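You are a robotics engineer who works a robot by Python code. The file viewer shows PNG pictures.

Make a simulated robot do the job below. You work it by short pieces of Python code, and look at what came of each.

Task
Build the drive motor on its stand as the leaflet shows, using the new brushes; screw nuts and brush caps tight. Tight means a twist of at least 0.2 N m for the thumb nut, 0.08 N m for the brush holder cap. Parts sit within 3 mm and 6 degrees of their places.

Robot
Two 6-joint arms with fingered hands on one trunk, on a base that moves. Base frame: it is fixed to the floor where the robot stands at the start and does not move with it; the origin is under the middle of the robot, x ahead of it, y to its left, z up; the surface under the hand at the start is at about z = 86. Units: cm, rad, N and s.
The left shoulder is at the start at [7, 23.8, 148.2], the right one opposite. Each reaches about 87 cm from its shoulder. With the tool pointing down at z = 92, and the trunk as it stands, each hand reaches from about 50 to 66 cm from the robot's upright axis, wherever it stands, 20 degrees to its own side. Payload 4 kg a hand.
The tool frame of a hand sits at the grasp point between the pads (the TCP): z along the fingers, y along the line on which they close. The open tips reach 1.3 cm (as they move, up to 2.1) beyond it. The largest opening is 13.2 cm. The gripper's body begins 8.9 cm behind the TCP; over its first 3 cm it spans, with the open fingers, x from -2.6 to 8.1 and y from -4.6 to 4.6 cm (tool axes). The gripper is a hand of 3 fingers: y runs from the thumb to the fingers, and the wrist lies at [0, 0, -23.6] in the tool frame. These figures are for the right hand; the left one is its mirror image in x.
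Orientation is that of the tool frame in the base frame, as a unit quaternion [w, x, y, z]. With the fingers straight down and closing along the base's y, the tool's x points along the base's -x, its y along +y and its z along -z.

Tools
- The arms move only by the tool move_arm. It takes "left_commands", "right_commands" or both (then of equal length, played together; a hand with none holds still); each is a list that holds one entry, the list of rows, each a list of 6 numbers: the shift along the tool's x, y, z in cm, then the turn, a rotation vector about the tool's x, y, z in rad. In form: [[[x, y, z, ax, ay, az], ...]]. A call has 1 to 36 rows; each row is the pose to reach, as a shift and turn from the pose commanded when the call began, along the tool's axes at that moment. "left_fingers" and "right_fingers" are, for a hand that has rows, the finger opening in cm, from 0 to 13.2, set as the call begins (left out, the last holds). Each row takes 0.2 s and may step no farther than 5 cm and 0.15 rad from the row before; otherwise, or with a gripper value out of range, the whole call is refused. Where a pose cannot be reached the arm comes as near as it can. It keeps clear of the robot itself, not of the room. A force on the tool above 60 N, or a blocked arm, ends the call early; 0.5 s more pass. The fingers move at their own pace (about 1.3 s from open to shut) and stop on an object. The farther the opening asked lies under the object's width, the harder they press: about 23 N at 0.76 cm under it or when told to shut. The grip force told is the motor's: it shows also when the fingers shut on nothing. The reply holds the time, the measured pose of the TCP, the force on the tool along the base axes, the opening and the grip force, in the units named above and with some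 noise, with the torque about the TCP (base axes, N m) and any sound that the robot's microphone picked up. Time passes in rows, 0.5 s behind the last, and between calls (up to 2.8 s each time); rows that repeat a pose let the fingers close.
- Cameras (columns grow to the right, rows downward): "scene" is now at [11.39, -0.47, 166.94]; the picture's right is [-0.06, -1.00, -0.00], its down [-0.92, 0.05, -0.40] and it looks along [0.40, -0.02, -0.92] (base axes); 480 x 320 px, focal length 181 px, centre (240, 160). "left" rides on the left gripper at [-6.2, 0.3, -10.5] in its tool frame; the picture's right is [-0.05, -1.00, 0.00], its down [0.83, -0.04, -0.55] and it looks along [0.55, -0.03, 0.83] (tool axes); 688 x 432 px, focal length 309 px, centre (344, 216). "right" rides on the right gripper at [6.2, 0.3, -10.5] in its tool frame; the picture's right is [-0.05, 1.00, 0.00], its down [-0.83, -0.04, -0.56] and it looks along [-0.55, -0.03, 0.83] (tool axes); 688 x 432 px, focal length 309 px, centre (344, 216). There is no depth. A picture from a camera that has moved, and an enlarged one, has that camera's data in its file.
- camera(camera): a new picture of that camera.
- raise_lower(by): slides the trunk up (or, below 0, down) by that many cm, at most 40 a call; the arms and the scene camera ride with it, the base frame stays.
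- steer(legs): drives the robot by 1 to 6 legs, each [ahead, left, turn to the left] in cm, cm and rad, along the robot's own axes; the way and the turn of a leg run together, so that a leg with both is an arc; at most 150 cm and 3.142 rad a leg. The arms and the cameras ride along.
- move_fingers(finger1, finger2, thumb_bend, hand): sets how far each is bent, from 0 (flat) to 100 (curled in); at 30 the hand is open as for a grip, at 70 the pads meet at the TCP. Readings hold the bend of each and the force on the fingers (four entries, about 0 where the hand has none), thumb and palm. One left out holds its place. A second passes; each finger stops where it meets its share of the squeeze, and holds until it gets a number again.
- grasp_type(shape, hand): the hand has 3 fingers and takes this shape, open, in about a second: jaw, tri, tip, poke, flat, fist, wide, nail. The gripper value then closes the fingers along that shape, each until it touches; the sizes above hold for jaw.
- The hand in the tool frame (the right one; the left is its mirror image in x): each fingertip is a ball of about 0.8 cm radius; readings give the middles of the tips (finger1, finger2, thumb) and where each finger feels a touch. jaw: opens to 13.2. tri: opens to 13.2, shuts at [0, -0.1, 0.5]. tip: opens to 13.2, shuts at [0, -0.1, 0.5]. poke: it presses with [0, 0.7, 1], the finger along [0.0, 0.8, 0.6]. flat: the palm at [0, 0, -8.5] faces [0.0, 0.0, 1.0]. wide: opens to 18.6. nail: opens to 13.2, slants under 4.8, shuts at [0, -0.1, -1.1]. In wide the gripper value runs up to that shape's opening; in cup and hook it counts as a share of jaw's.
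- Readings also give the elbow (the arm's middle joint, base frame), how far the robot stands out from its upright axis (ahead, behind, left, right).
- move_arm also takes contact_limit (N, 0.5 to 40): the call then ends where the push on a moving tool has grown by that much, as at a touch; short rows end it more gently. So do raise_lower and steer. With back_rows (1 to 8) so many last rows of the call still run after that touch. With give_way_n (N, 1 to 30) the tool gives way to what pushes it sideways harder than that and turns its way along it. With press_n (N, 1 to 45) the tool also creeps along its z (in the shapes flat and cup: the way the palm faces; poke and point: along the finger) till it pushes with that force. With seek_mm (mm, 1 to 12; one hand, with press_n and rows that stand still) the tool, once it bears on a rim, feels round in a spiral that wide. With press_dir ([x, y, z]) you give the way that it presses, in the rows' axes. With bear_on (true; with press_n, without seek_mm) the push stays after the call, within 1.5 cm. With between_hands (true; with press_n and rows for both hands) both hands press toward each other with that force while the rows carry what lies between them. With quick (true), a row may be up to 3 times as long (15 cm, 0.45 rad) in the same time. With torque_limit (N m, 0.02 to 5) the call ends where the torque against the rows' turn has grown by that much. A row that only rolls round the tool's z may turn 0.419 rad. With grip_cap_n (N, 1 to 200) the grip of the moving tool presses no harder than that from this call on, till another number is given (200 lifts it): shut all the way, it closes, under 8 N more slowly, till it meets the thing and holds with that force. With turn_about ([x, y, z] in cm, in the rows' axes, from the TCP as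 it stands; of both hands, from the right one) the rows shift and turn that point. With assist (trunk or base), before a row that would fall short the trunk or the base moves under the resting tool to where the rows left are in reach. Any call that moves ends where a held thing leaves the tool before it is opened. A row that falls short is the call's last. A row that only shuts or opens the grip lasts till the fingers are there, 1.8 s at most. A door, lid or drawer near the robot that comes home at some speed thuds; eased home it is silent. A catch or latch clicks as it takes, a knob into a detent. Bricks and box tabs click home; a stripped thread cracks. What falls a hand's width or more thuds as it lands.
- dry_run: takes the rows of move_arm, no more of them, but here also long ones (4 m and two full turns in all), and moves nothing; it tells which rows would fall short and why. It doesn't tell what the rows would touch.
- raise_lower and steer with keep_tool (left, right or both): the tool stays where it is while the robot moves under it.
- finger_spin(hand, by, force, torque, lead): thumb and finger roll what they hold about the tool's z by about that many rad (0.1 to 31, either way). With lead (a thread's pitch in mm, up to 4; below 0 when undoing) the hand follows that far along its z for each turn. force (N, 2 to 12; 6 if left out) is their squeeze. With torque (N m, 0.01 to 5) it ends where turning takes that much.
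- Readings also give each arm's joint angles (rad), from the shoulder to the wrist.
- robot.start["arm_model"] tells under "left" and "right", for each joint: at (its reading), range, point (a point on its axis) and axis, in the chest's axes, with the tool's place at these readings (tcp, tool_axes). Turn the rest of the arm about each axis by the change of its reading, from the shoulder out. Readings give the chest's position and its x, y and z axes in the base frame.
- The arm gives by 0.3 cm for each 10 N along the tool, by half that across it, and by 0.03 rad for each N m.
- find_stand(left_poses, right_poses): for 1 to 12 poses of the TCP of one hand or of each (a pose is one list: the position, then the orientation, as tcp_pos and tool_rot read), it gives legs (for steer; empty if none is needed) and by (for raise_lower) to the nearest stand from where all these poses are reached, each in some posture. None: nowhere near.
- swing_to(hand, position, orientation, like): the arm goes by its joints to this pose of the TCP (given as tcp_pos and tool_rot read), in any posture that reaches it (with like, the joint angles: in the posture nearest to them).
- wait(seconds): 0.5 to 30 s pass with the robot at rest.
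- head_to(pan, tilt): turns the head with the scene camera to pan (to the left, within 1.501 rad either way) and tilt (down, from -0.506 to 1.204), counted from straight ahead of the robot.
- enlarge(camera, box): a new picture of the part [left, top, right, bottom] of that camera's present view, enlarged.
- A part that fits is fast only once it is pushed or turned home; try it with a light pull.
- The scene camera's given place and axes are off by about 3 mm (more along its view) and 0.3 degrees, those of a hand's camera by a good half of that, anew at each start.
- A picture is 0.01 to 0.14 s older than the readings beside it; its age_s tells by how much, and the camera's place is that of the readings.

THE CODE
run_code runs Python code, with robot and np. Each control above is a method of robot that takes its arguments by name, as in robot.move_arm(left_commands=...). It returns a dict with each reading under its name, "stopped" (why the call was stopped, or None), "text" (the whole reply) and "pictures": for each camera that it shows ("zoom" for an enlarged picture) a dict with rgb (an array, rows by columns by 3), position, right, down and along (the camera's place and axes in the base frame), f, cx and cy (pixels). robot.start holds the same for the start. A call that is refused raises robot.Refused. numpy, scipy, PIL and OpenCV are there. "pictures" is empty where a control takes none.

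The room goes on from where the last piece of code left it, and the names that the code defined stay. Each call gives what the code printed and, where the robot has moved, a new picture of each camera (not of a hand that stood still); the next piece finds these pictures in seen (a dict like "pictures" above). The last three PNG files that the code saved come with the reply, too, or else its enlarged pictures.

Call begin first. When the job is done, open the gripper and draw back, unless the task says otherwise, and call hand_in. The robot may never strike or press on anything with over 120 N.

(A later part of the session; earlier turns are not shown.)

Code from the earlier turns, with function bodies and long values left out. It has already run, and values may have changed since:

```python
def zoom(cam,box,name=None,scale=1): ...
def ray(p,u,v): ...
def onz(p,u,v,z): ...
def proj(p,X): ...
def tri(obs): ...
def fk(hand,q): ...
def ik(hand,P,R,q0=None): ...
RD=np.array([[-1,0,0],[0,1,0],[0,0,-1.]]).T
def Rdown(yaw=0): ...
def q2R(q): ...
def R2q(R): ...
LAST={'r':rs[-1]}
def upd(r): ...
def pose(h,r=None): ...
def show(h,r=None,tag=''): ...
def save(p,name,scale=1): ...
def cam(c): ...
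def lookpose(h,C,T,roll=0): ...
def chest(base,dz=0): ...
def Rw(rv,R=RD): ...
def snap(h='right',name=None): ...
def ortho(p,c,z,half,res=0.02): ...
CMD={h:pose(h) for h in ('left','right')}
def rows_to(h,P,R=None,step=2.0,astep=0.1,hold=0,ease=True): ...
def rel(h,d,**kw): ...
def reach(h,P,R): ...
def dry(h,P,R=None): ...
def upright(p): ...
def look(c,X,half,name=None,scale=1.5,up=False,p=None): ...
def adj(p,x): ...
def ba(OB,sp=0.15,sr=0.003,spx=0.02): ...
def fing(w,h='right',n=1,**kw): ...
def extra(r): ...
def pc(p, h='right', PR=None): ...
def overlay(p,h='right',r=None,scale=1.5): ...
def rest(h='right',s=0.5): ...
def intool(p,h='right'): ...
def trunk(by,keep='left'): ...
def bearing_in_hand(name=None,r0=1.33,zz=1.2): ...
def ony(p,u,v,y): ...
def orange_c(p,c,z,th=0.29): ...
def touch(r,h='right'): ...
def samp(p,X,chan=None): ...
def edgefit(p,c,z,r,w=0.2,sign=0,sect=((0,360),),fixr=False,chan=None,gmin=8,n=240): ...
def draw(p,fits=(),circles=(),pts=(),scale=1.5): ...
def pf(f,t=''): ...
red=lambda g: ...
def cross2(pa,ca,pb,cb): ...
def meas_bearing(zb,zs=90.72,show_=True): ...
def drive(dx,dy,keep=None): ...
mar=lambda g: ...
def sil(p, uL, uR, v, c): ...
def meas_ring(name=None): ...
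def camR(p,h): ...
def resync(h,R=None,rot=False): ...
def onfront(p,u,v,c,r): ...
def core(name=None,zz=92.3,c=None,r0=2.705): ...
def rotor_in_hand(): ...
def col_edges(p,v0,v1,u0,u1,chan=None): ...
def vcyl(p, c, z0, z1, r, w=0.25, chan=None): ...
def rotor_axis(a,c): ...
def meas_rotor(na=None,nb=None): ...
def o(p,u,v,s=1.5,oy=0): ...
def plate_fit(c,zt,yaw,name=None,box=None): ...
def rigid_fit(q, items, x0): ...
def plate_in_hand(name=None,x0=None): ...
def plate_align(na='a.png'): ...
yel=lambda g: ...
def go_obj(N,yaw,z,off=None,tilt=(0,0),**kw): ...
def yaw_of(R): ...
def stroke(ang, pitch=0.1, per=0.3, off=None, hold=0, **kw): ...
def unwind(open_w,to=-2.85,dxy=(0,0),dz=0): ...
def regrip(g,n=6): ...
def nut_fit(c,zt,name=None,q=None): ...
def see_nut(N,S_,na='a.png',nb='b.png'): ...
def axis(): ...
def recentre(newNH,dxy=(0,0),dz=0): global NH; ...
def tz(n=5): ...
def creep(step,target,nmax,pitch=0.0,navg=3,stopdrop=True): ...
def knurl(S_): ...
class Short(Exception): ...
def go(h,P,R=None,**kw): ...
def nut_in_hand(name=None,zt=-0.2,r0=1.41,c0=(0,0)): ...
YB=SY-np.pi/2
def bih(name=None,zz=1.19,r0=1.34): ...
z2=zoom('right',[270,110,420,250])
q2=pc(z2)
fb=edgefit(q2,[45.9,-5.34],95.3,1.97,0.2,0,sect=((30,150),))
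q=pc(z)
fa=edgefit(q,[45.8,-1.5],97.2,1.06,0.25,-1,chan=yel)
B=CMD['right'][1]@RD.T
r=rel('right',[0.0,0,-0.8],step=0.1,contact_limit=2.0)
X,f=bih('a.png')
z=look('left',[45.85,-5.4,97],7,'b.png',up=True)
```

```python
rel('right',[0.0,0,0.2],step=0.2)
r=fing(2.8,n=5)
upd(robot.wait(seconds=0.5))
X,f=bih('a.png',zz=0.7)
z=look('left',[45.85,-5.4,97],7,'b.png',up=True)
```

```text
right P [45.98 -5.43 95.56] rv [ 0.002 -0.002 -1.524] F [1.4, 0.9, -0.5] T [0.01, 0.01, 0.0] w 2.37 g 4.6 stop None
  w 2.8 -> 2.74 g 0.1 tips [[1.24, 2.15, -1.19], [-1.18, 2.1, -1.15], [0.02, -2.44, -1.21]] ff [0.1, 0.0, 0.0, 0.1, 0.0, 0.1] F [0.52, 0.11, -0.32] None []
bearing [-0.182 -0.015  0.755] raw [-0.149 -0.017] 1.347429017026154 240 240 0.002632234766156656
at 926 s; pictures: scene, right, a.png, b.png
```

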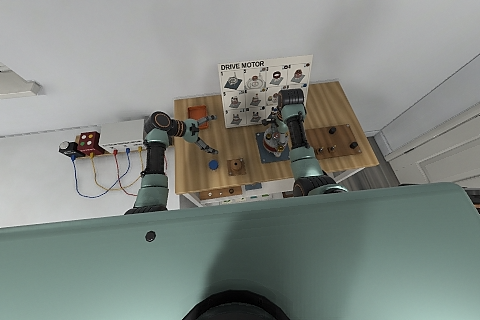

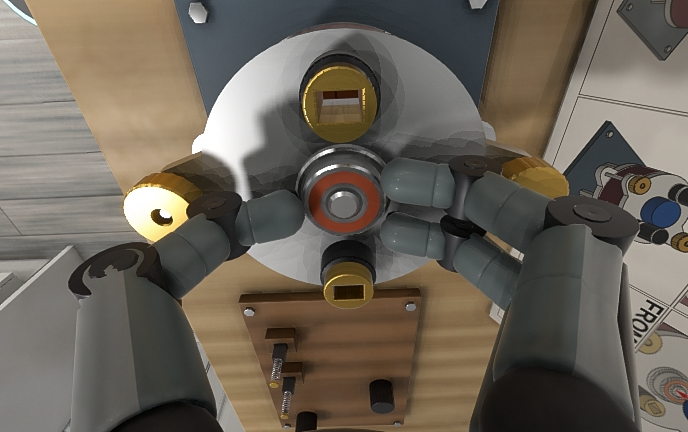

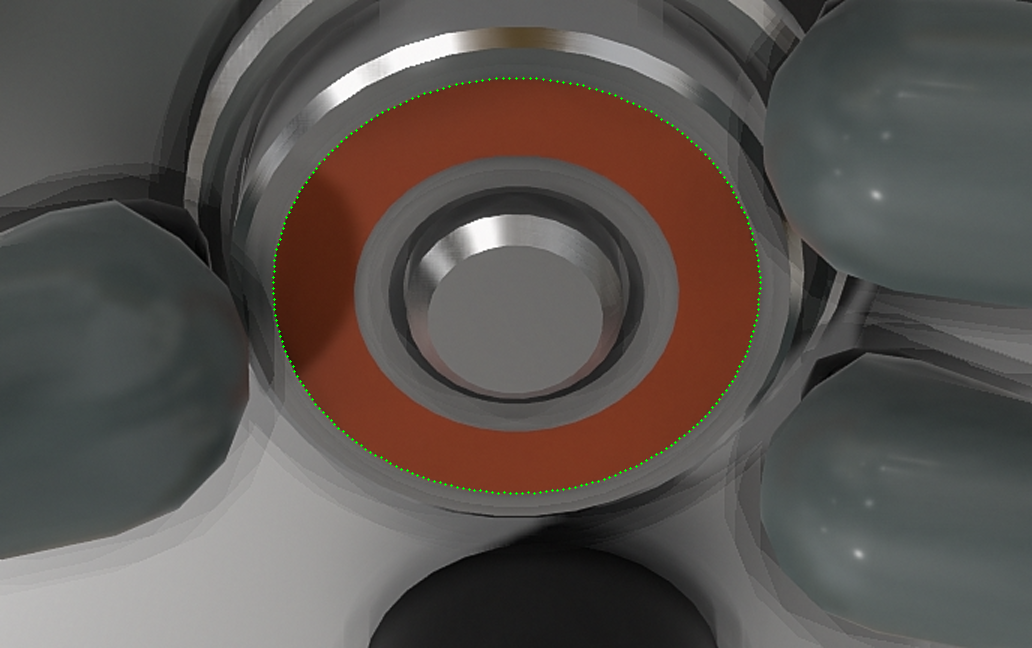

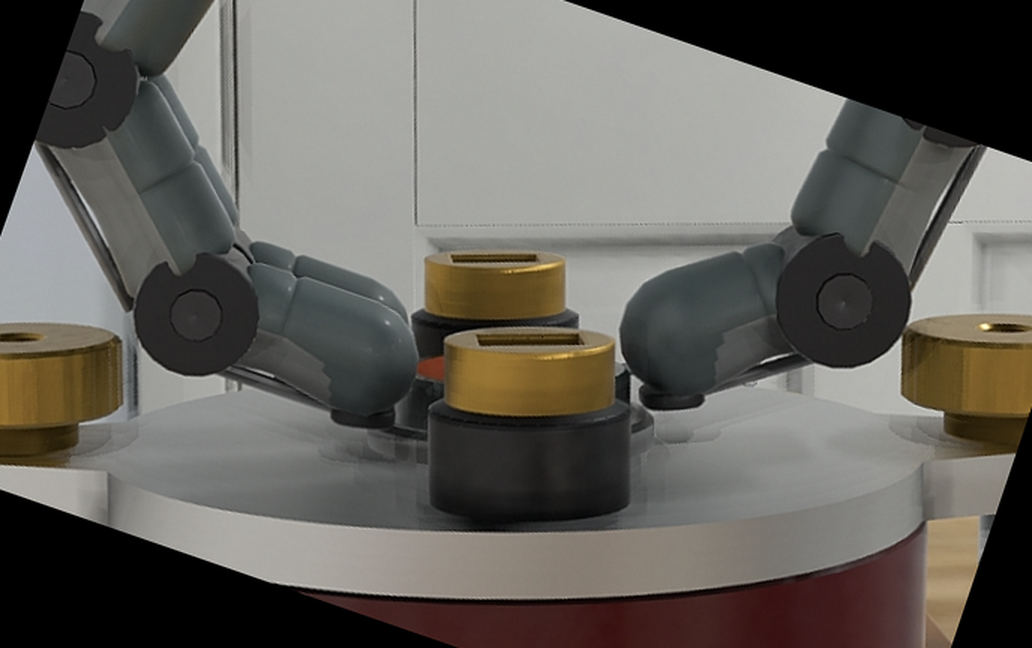

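```python
rel('right',[0.0,0.1,1.3],step=0.4)
fing(1.4,n=3)
r=rel('right',[0.0,0,-1.2],step=0.15,contact_limit=3)
z0=pose('right')[0][2]
r=upd(robot.move_arm(right_commands=[[[0]*6]*8],press_n=12)); show('right'); print(extra(r),touch(r))
z=look('left',[45.85,-5.4,97],7,'b.png',up=True)
resync('right')
rel('right',[0,0,3.5],step=0.7)
fing(4.0,n=3)
resync('right')
z=zoom('right',[280,100,410,220]); q=pc(z)
fb=edgefit(q,[45.9,-5.34],96.3,1.34,0.15,-1,chan=red); pf(fb,'orange')
fc=edgefit(q,[45.9,-5.34],96.45,0.477,0.08,0); pf(fc,'shaft')
save(draw(q,[fb,fc]),'a.png')
```

```text
right P [46.02 -5.32 96.82] rv [ 0.002 -0.002 -1.524] F [-0.5, 0.5, 0.4] T [-0.03, 0.01, 0.02] w 2.77 g 0.0 stop None
  w 1.4 -> 1.44 g 0.1 tips [[1.22, 1.52, -0.99], [-1.18, 1.53, -1.06], [0.02, -1.75, -1.19]] ff [0.1, 0.0, 0.1, 0.1, 0.0, 0.0] F [-0.05, 0.07, 0.18] None []
 right P [46.12 -5.4  96.14] rv [ 0.002 -0.002 -1.524] F [-0.4, -0.2, 0.4] T [-0.01, 0.02, 0.01] w 1.49 g 0.1 stop stopped in row 11 (right hand): the force on the tool changed by as much as was asked; the commanded pose now lies on the row's line, as far along as the tool got
 right P [46.08 -5.38 96.12] rv [ 0.004 -0.007 -1.526] F [-0.52, -0.74, 11.71] T [0.0, 0.05, 0.02] w 1.36 g 0.1 stop None
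[] [[0.89, 0.92, -0.32], [-0.94, 0.9, -0.31], [0.05, -1.51, -0.29]]
resync right [46.007 -5.432 96.055] was [46.046 -5.316 96.14 ] tcp-cam [0.126 0.105 0.129] rot err [-0.001 -0.007  0.006] [-0.002 -0.007  0.005]
 right P [46.   -5.37 99.05] rv [ 0.002 -0.004 -1.528] F [-1.0, 0.0, -0.3] T [0.03, 0.02, 0.02] w 1.5 g 0.0 stop None
  w 4.0 -> 3.73 g 0.1 tips [[1.17, 2.76, -1.01], [-1.15, 2.74, -1.12], [-0.05, -3.07, -1.16]] ff [0.0, 0.0, 0.0, 0.0, 0.1, 0.0] F [0.21, -0.12, 0.18] None []
resync right [45.945 -5.437 99.027] was [46.007 -5.432 99.555] tcp-cam [ 0.069  0.094 -0.014] rot err [-0.001 -0.004  0.003] [ 0.    -0.003  0.006]
orange (array([45.857, -5.322]), np.float64(1.353), 96.3, 240, 240, 0.003)
shaft (array([45.848, -5.367]), np.float64(0.482), 96.45, 213, 213, 0.003)
at 938 s; pictures: scene, right, b.png, a.png
```

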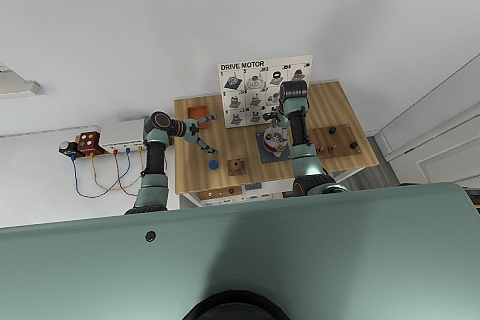

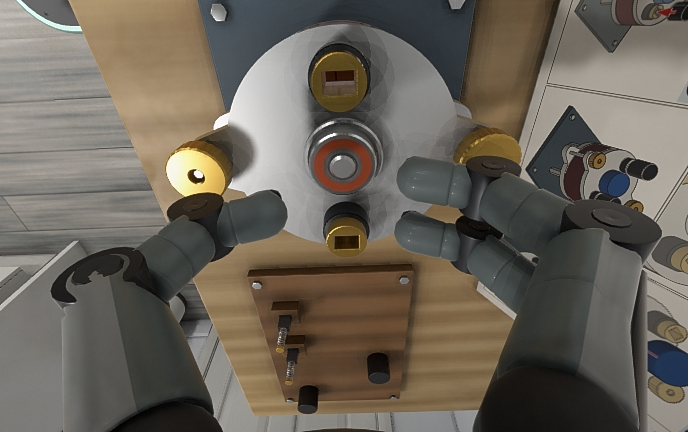

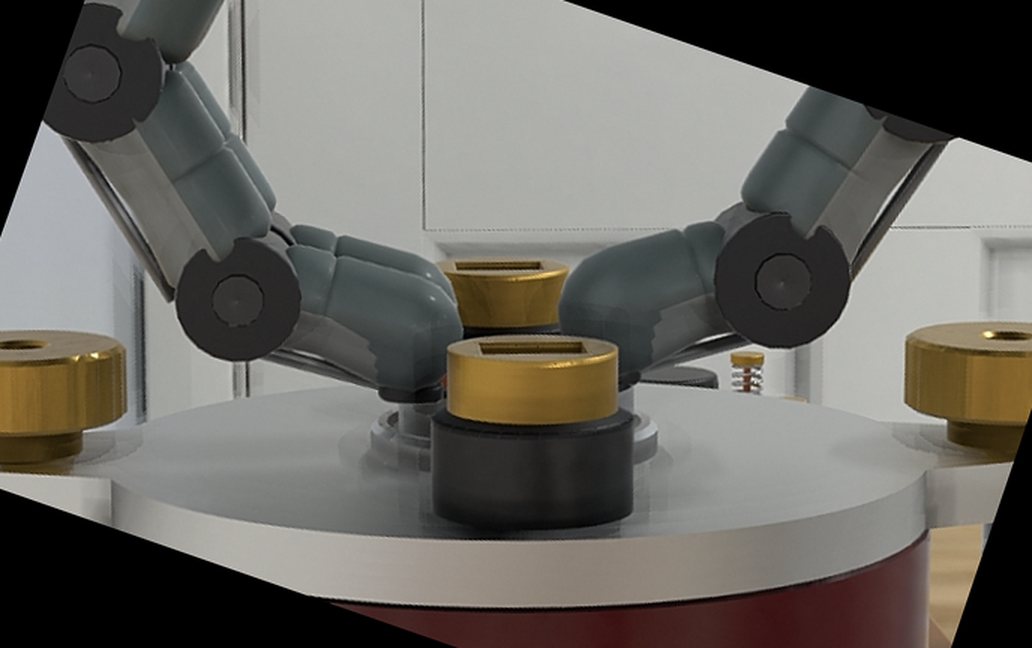

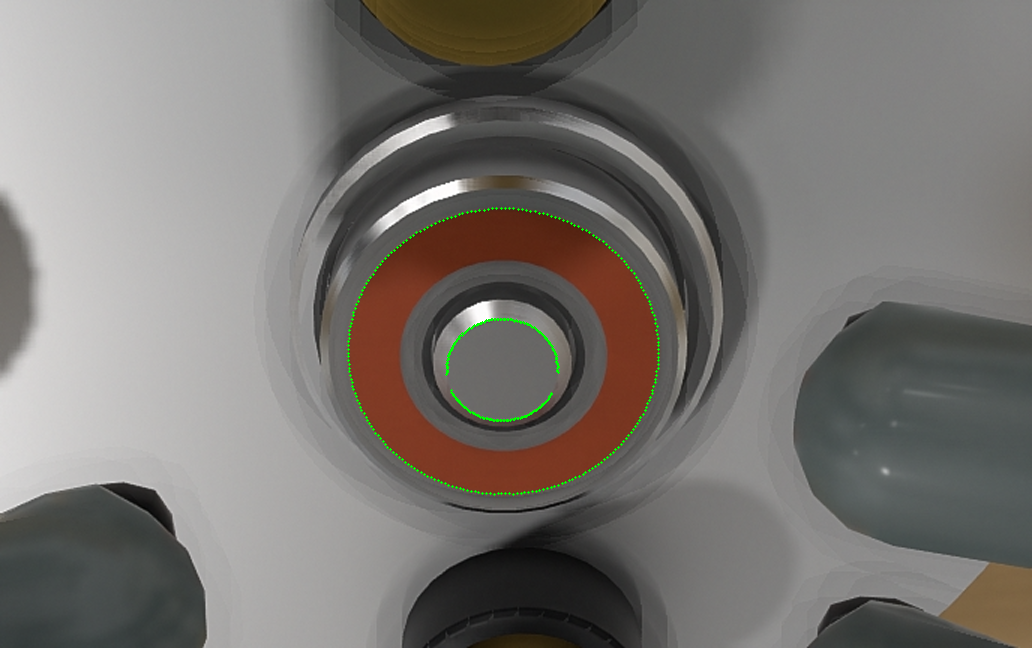

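```python
rel('right',[0,0,3.5],step=1.0)
r=upd(robot.grasp_type(shape='tip',hand='right'))
fing(6.0,n=2)
go('right',[42,-6,103],Rdown(0))
print(CMD['left'][0],LAST['r']['robot x, y, heading'])
BASE0=np.array(LAST['r']['robot x, y, heading'])
drive(0,30)
print(CMD['right'][0],CMD['left'][0])
```

```text
right P [ 45.95  -5.21 102.57] rv [ 0.002 -0.004 -1.528] F [0.3, -0.3, 0.5] T [0.05, -0.03, 0.01] w 3.73 g 0.1 stop None
  w 6.0 -> 5.99 g 0.1 tips [[1.23, 3.83, 0.5], [-1.25, 3.83, 0.51], [-0.02, -3.9, 0.39]] ff [0.0, 0.0, 0.0, 0.0, 0.0, 0.0] F [0.15, -0.08, -0.03] None []
 right P [ 41.92  -5.83 102.96] rv [-0.004 -0.006  0.002] F [-0.1, -0.4, 0.7] T [0.01, -0.04, 0.02] w 6.04 g 0.0 stop None
[ 46.967  22.166 100.103] [-5.42, 16.73, -0.001]
base [-5.3, 47.52, 0.0] [-5.25, 47.59, 147.44] []
resync left [47.145 53.116 99.969] was [ 46.967  22.166 100.103] tcp-cam [ 0.07   0.069 -0.098] rot err [-0.     0.001  0.001] [-0.001  0.004  0.001]
resync right [ 42.152  24.916 102.915] was [ 42.  -6. 103.] tcp-cam [-0.045 -0.052 -0.109] rot err [-0.004 -0.006  0.002] [-0.004 -0.006  0.002]
[ 42.152  24.916 102.915] [47.145 53.116 99.969]
at 951 s; pictures: scene, right, left
```

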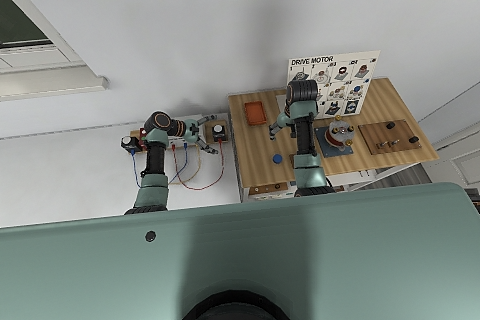

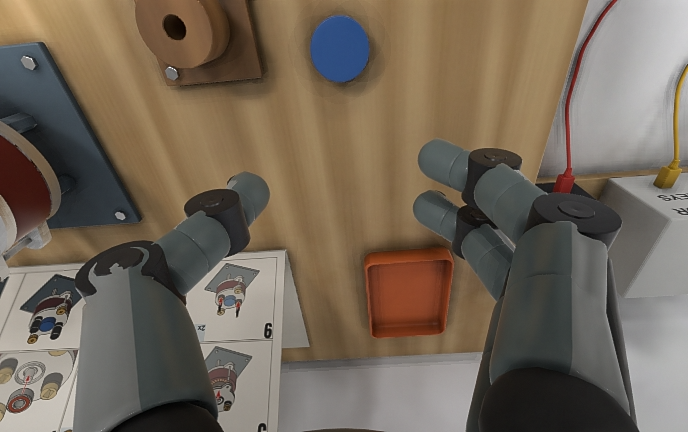

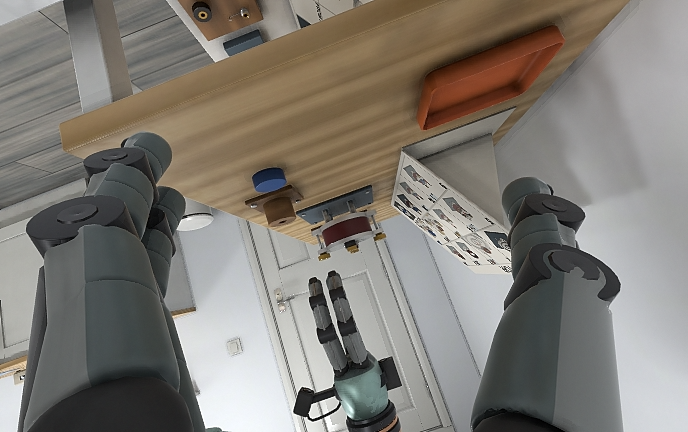

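```python
blu=lambda g:(g[...,2]-g[...,0])
z=look('right',[38.9,25,87.6],4.5); q=pc(z)
zl2=look('left',[38.9,25,87],4.5,'b.png',up=True)
for zz in (87.4,87.6,87.8):
    f=edgefit(q,[38.9,25],zz,2.25,0.5,-1,chan=blu); pf(f,'cap')
save(draw(q,[f]),'a.png')
z3=zoom('left',[150,0,360,90]); save(z3['rgb'][::-1,::-1],'c.png',1.4)
```

```text
cap (array([38.437, 24.763]), np.float64(2.21), 87.4, 201, 201, 0.003)
cap (array([38.417, 24.766]), np.float64(2.193), 87.6, 201, 201, 0.003)
cap (array([38.398, 24.769]), np.float64(2.176), 87.8, 201, 201, 0.003)
at 951 s; pictures: b.png, a.png, c.png
```

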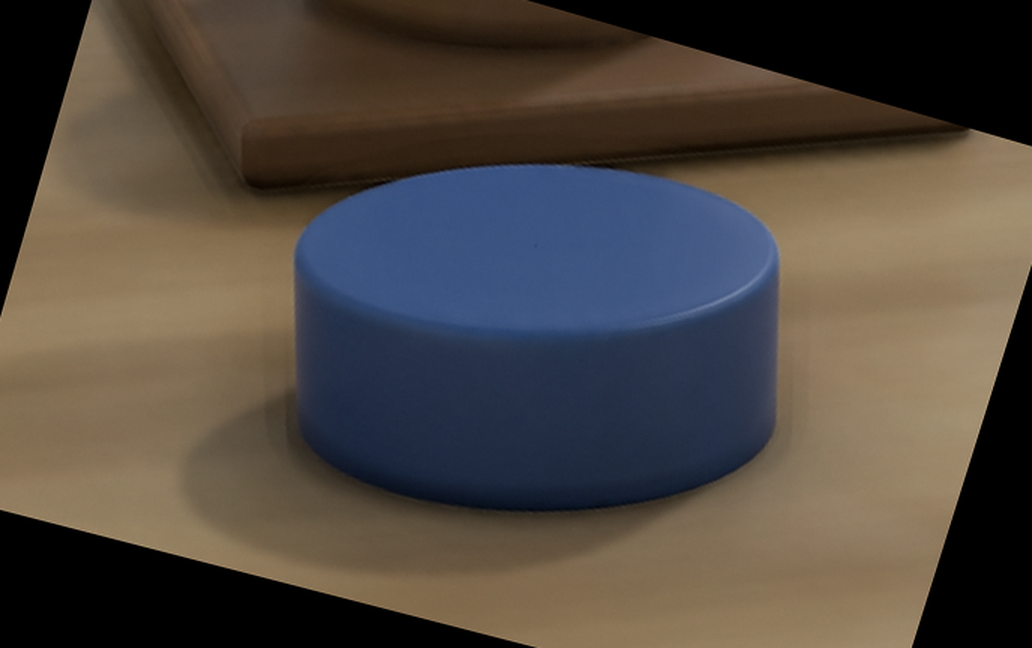

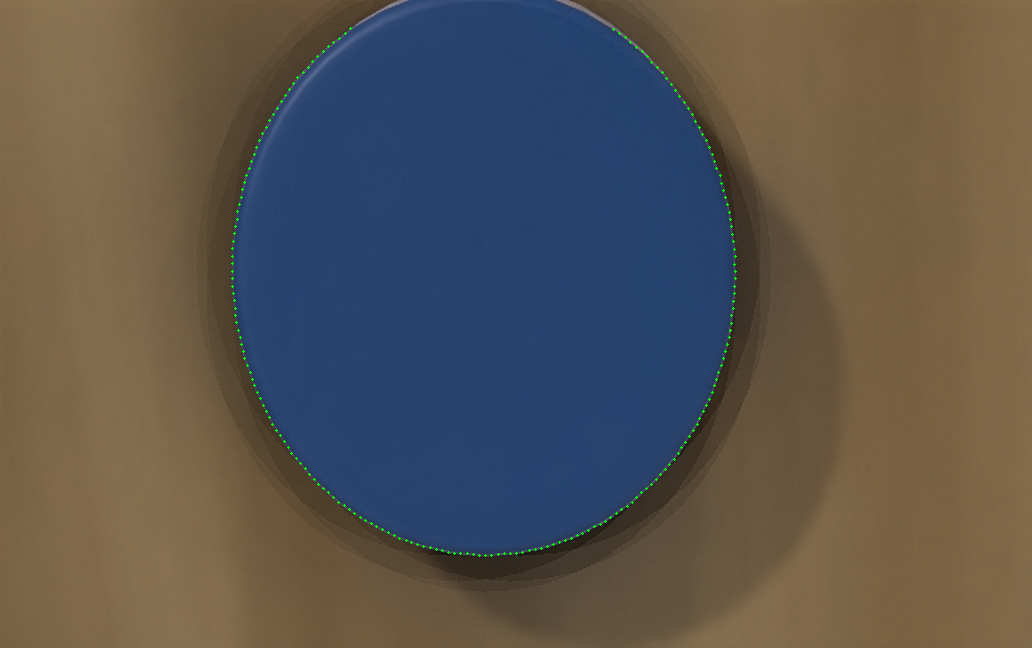

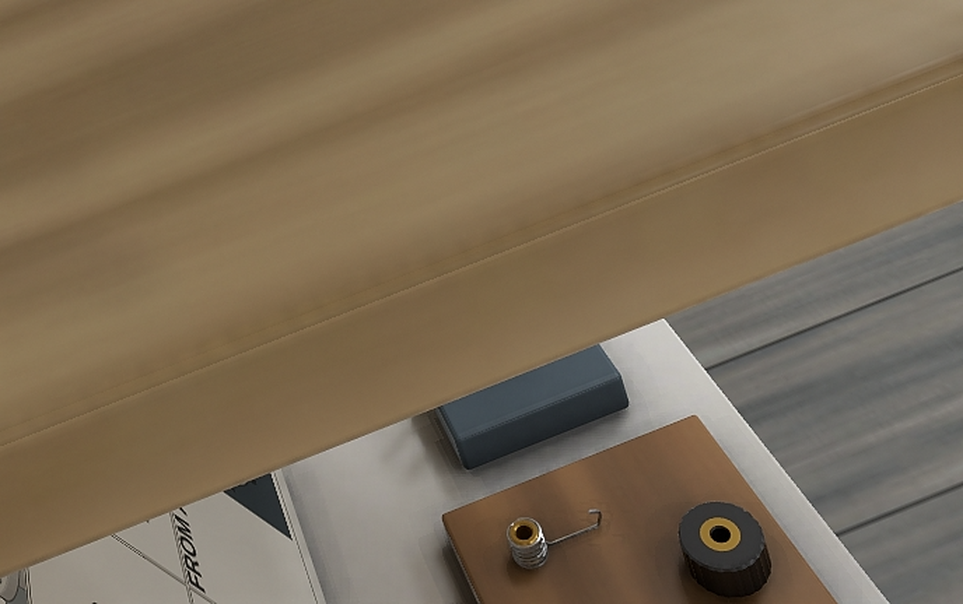

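```python
BC=np.array([38.41,24.77])
trunk(-6,'left')
print(dry('right',[BC[0],BC[1],87.5],Rdown(0)))
go('right',[BC[0],BC[1],91.0],Rdown(0),step=1.5)
upd(robot.wait(seconds=0.5)); resync('right')
z=look('right',[BC[0],BC[1],87.6],5); q=pc(z)
f=edgefit(q,BC,87.65,2.185,0.3,-1,chan=blu,sect=((-100,100),)); pf(f,'cap')
save(draw(q,[f]),'a.png')
zl2=look('left',[BC[0],BC[1],88.5],6,'b.png',up=True)
```

```text
trunk [-86.1, 7.9] [-5.1, 47.56, 141.53] []
   left exp [47.145 53.116 99.969] read [47.2  53.16 99.92]
   right exp [42.152 24.916 96.915] read [42.18 24.85 96.88]
True
 right P [38.43 24.69 90.89] rv [-0.004 -0.006  0.002] F [-0.1, -0.1, 0.0] T [0.0, 0.01, -0.01] w 6.04 g 0.0 stop None
resync right [38.485 24.679 90.983] was [38.41 24.77 91.  ] tcp-cam [-0.03   0.022 -0.086] rot err [-0.004 -0.006  0.002] [-0.002 -0.005  0.002]
cap (array([38.549, 24.705]), np.float64(2.178), 87.65, 134, 134, 0.003)
at 956 s; pictures: scene, right, a.png, b.png
```

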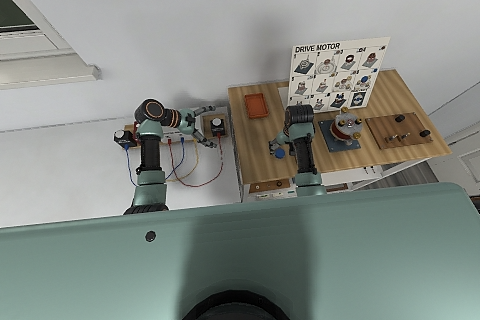

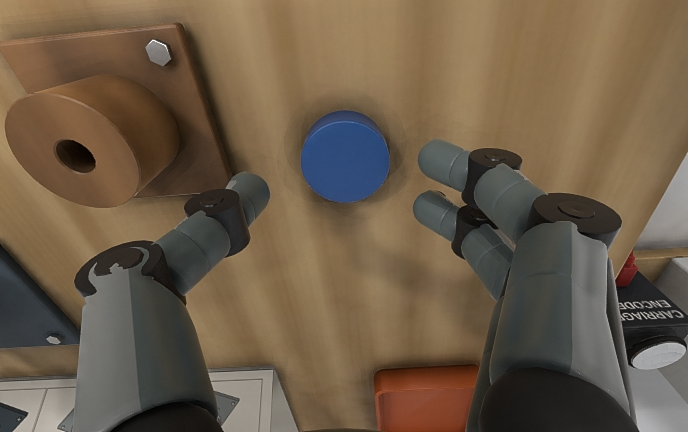

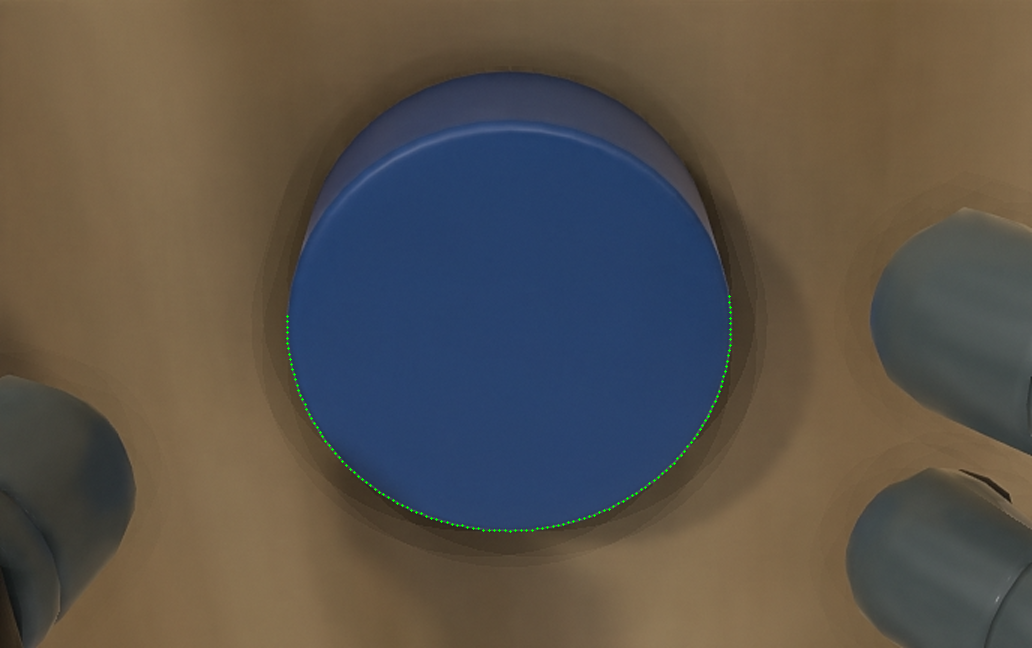

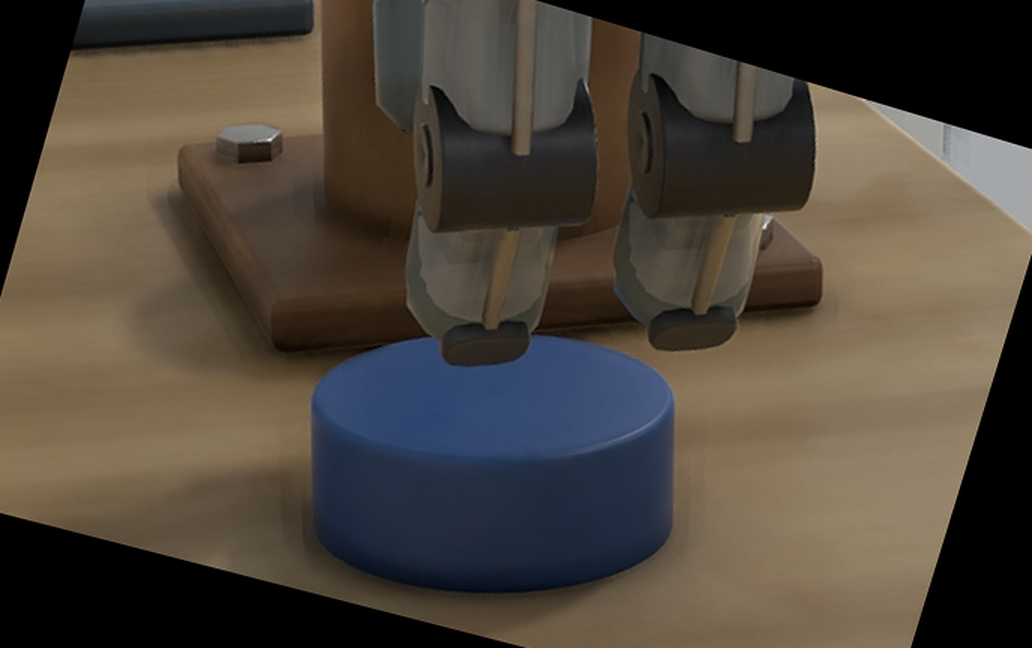

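```python
BC=f['c'].copy()
fing(5.4,n=2)
go('right',[BC[0],BC[1],88.6],Rdown(0.25),step=0.6,contact_limit=4)
r=go('right',[BC[0],BC[1],87.2],step=0.15,contact_limit=2.5)
print(CMD['right'][0])
rel('right',[0,0,0.15],step=0.15)
upd(robot.wait(seconds=0.5))
def cap_in_hand(name=None,zz=0.0,r0=2.18,c0=(0,0)):
    z=zoom('right',[264,125,424,260]); q=intool(z)
    f=edgefit(q,c0,zz,r0,0.3,-1,chan=blu,sect=((-100,100),))
    o_=q['position']; X=o_+(np.r_[f['c'],zz]-o_)*r0/f['r']
    g=edgefit(q,X[:2],X[2]-1.55,r0,0.25,-1,chan=blu,sect=((130,230),),fixr=True)
    print('cap',X,'raw',f['c'],round(f['r'],3),f['n'],f['N'],'bottom',None if g is None else (g['c'],g['n']))
    if name: save(draw(q,[f,g]),name)
    return X
X=cap_in_hand('a.png')
zl2=look('left',[BC[0],BC[1],87.5],6,'b.png',up=True)
```

```text
w 5.4 -> 5.39 g 0.1 tips [[1.11, 3.53, 0.52], [-1.23, 3.52, 0.51], [0.04, -3.66, 0.44]] ff [0.0, 0.0, 0.0, 0.0, 0.1, 0.0] F [-0.11, 0.05, -0.02] None []
 right P [38.36 24.75 88.64] rv [-0.002 -0.006  0.251] F [0.2, -0.3, -0.4] T [-0.03, 0.0, 0.04] w 5.39 g 0.1 stop None
 right P [38.55 24.72 87.52] rv [-0.002 -0.008  0.251] F [-0.2, -0.2, 0.4] T [-0.01, -0.03, 0.01] w 5.38 g 0.0 stop stopped in row 13 (right hand): the force on the tool changed by as much as was asked; the commanded pose now lies on the row's line, as far along as the tool got
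[38.549 24.705 87.52 ]
 right P [38.47 24.7  87.68] rv [-0.002 -0.008  0.251] F [0.5, 0.0, -0.3] T [-0.02, 0.0, 0.0] w 5.38 g 0.0 stop None
cap [ 0.03  -0.069 -0.007] raw [ 0.026 -0.069] 2.179 134 134 bottom (array([ 0.007, -0.068]), 67)
at 963 s; pictures: scene, right, a.png, b.png
```

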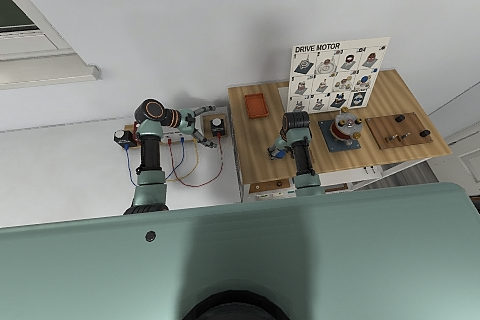

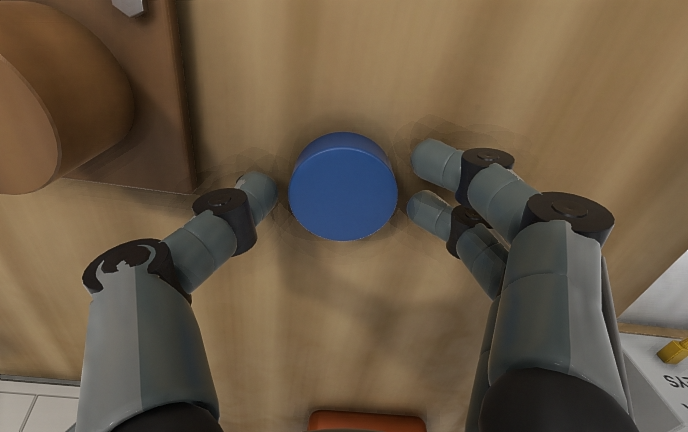

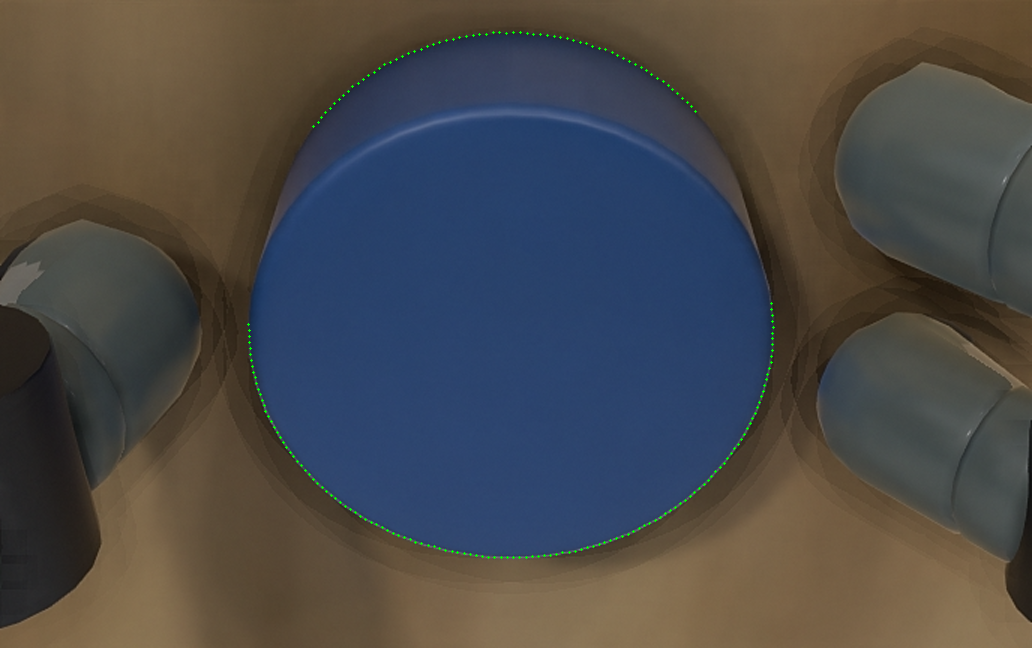

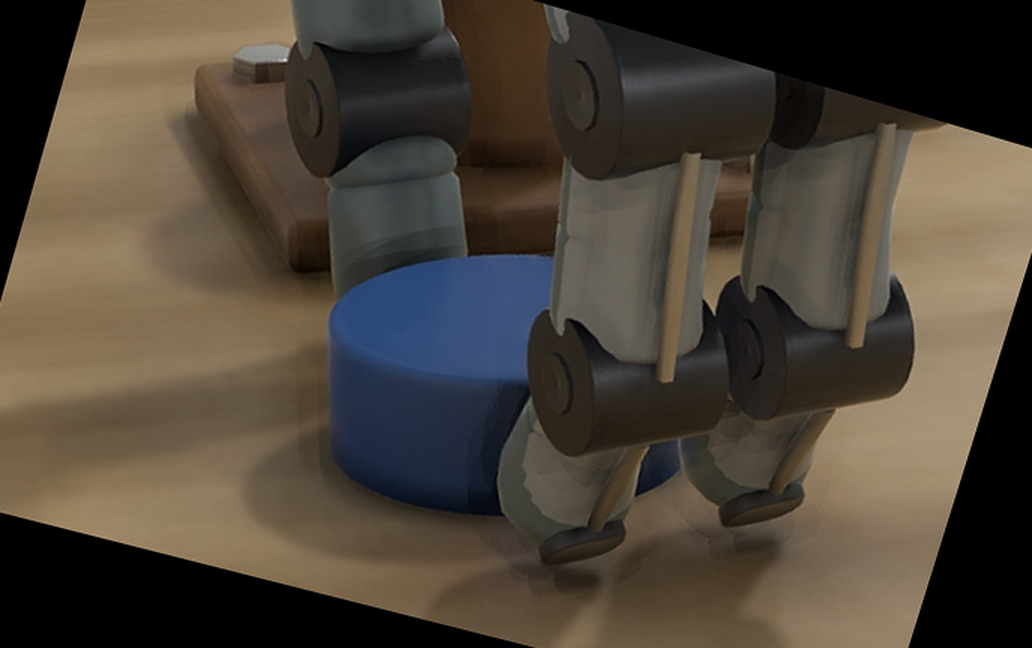

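```python
r=fing(0,n=8,grip_cap_n=8); print(touch(r))
X=cap_in_hand()
rel('right',[0,0,2.0],step=0.4)
upd(robot.wait(seconds=0.5)); print(LAST['r']['right_finger forces'],LAST['r']['right_fingertips'])
X=cap_in_hand('a.png')
zl2=look('left',[BC[0],BC[1],88.5],6,'b.png',up=True)
```

```text
w 0 -> 3.68 g 8.2 tips [[1.19, 2.76, 0.49], [-1.17, 2.85, 0.52], [0.01, -2.62, 0.43]] ff [3.1, 3.9, 0.0, 0.0, 7.2, 0.0] F [-0.12, 0.13, -0.02] None []
[[0.82, 2.19, 0.5], [-1.04, 2.28, 0.49], [-0.09, -1.92, 0.39]]
cap [0.068 0.142 0.009] raw [0.073 0.142] 2.182 125 134 bottom (array([0.021, 0.141]), 67)
 right P [38.51 24.73 89.66] rv [-0.002 -0.008  0.251] F [0.6, -0.1, -0.9] T [-0.01, 0.0, 0.01] w 3.74 g 7.6 stop None
[3.2, 4.1, 0.1, 0.1, 7.3, 0.1] [[1.19, 2.76, 0.49], [-1.17, 2.85, 0.52], [0.01, -2.62, 0.43]]
cap [0.047 0.145 0.043] raw [0.072 0.144] 2.189 123 134 bottom (array([0.014, 0.144]), 67)
at 968 s; pictures: scene, right, a.png, b.png
```

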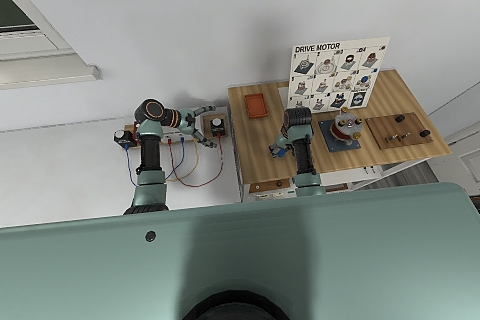

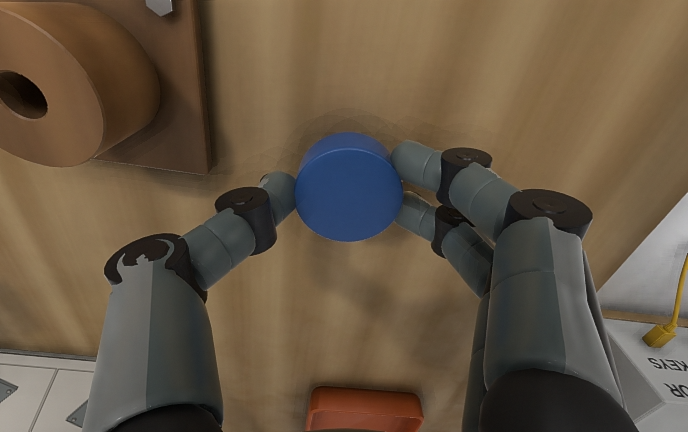

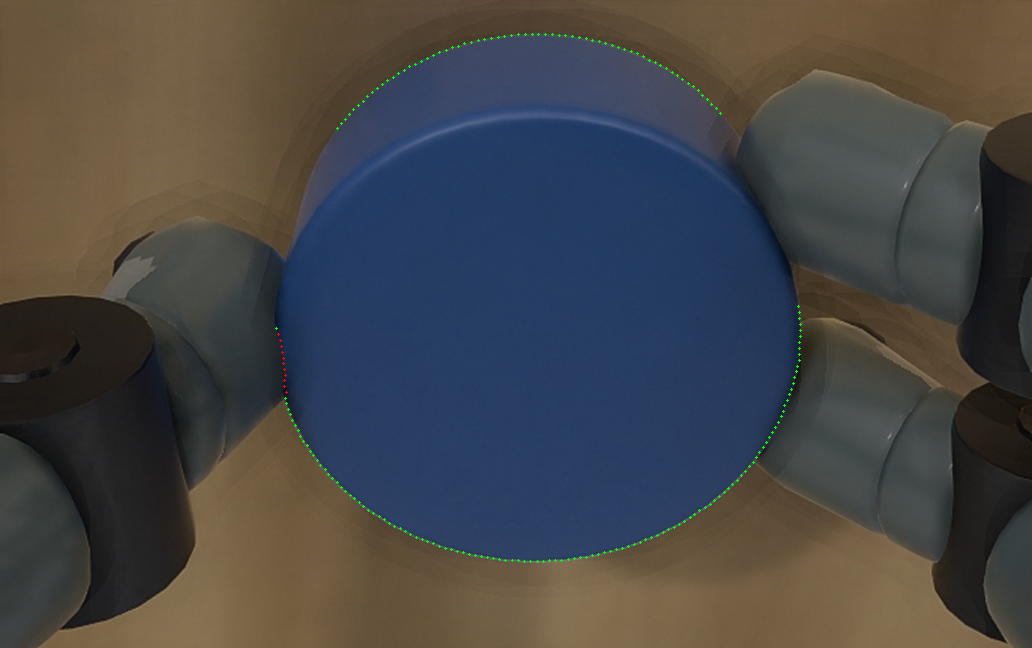

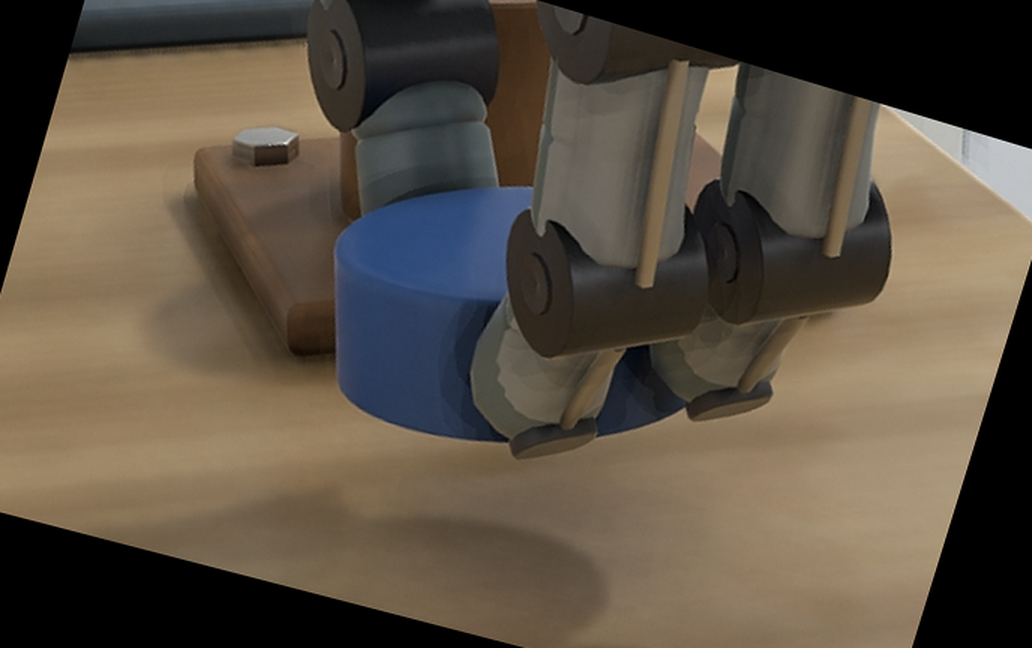

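```python
go('right',[41,24.8,96.5],Rdown(0),step=1.0)
trunk(6,'left')
print(CMD['right'][0])
drive(0,-30.0)
print(LAST['r']['robot x, y, heading'],CMD['right'][0],CMD['left'][0])
X=cap_in_hand('a.png')
```

```text
right P [40.9  24.84 96.52] rv [-0.002 -0.008  0.   ] F [-0.1, 0.5, 0.2] T [0.0, -0.03, 0.01] w 3.74 g 8.3 stop None
trunk [-92.2, 1.8] [-5.15, 47.56, 147.41] []
   left exp [47.145 53.116 99.969] read [47.24 53.07 99.87]
   right exp [ 41.   24.8 102.5] read [ 40.93  24.78 102.47]
[ 41.   24.8 102.5]
base [-5.35, 18.34, -0.002] [-5.3, 18.0, 147.56] []
resync left [ 47.153  23.7   100.096] was [47.145 53.116 99.969] tcp-cam [ 0.094  0.1   -0.053] rot err [-0.001  0.005 -0.   ] [-0.001  0.004  0.001]
resync right [ 40.925  -4.49  102.551] was [ 41.   24.8 102.5] tcp-cam [ 0.109 -0.061  0.017] rot err [-0.002 -0.008  0.002] [-0.003 -0.005  0.001]
[-5.35, 18.34, -0.002] [ 40.925  -4.49  102.551] [ 47.153  23.7   100.096]
cap [0.064 0.149 0.017] raw [0.074 0.149] 2.183 126 134 bottom (array([0.026, 0.143]), 66)
at 977 s; pictures: scene, right, left, a.png
```

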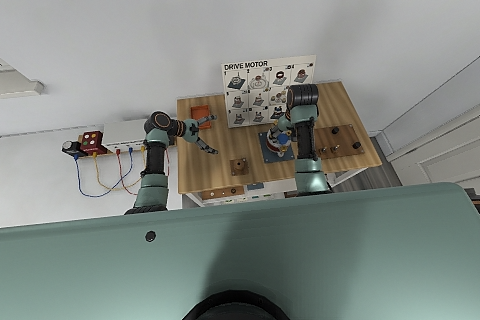

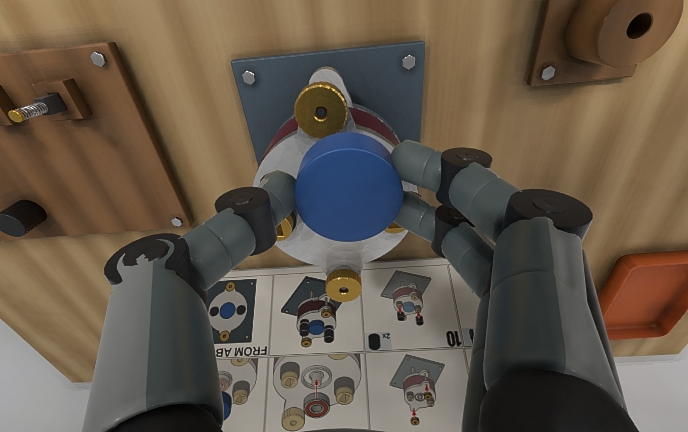

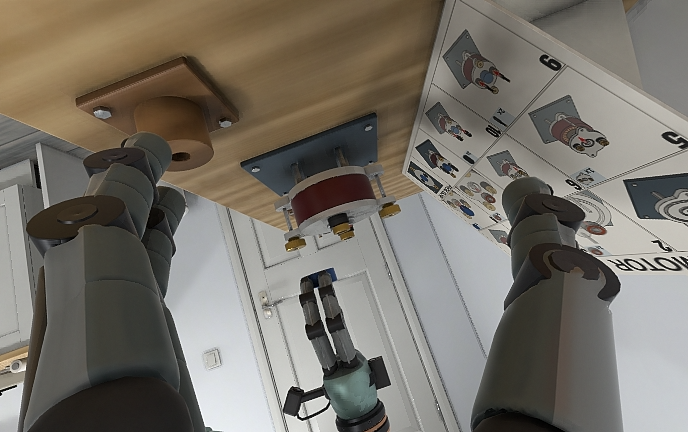

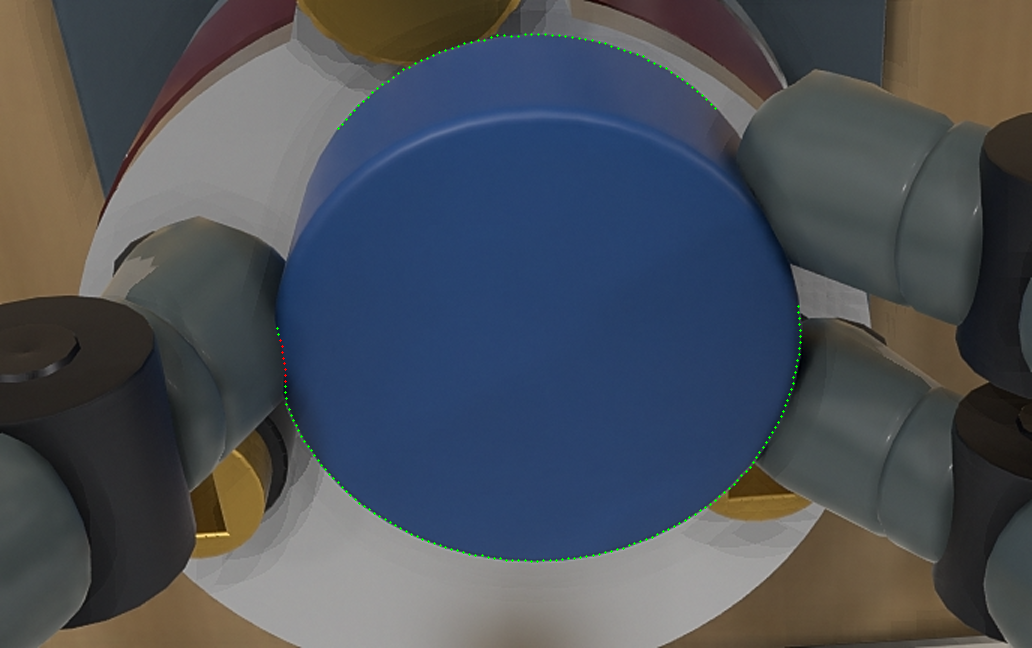

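```python
zs=zoom('left',[420,10,570,150]); save(upright(zs),'c.png',1.6)
go('right',[45.75,-5.34,102.5],Rdown(YB),step=1.5,astep=0.1)
upd(robot.wait(seconds=0.5)); resync('right')
X=cap_in_hand()
z=zoom('right',[270,30,420,150]); q=pc(z)
fa=edgefit(q,[45.74,-1.55],97.2,1.06,0.25,-1,chan=yel); pf(fa,'holder L')
fb=edgefit(q,[45.86,-5.34],96.3,1.345,0.25,-1,chan=red,sect=((20,160),),fixr=True); pf(fb,'orange')
save(draw(q,[fa,fb]),'a.png')
B=CMD['right'][1]@RD.T; print('cap world',CMD['right'][0]+B@X)
z=look('left',[45.85,-5.4,99],8,'b.png',up=True)
```

```text
right P [ 45.64  -5.31 102.47] rv [ 0.002 -0.004 -1.528] F [-0.2, -0.2, -0.9] T [-0.01, 0.01, 0.02] w 3.74 g 7.3 stop None
resync right [ 45.617  -5.379 102.481] was [ 45.75  -5.34 102.5 ] tcp-cam [ 0.067  0.099 -0.003] rot err [-0.003 -0.006  0.003] [-0.001 -0.003  0.004]
cap [0.085 0.141 0.001] raw [0.086 0.141] 2.18 124 132 bottom (array([0.032, 0.149]), 64)
holder L (array([45.741, -1.432]), np.float64(1.079), 97.2, 239, 240, 0.008)
orange (array([45.819, -5.245]), 1.345, 96.3, 94, 94, 0.004)
cap world [ 45.761  -5.459 102.483]
at 983 s; pictures: scene, right, c.png, a.png, b.png
```

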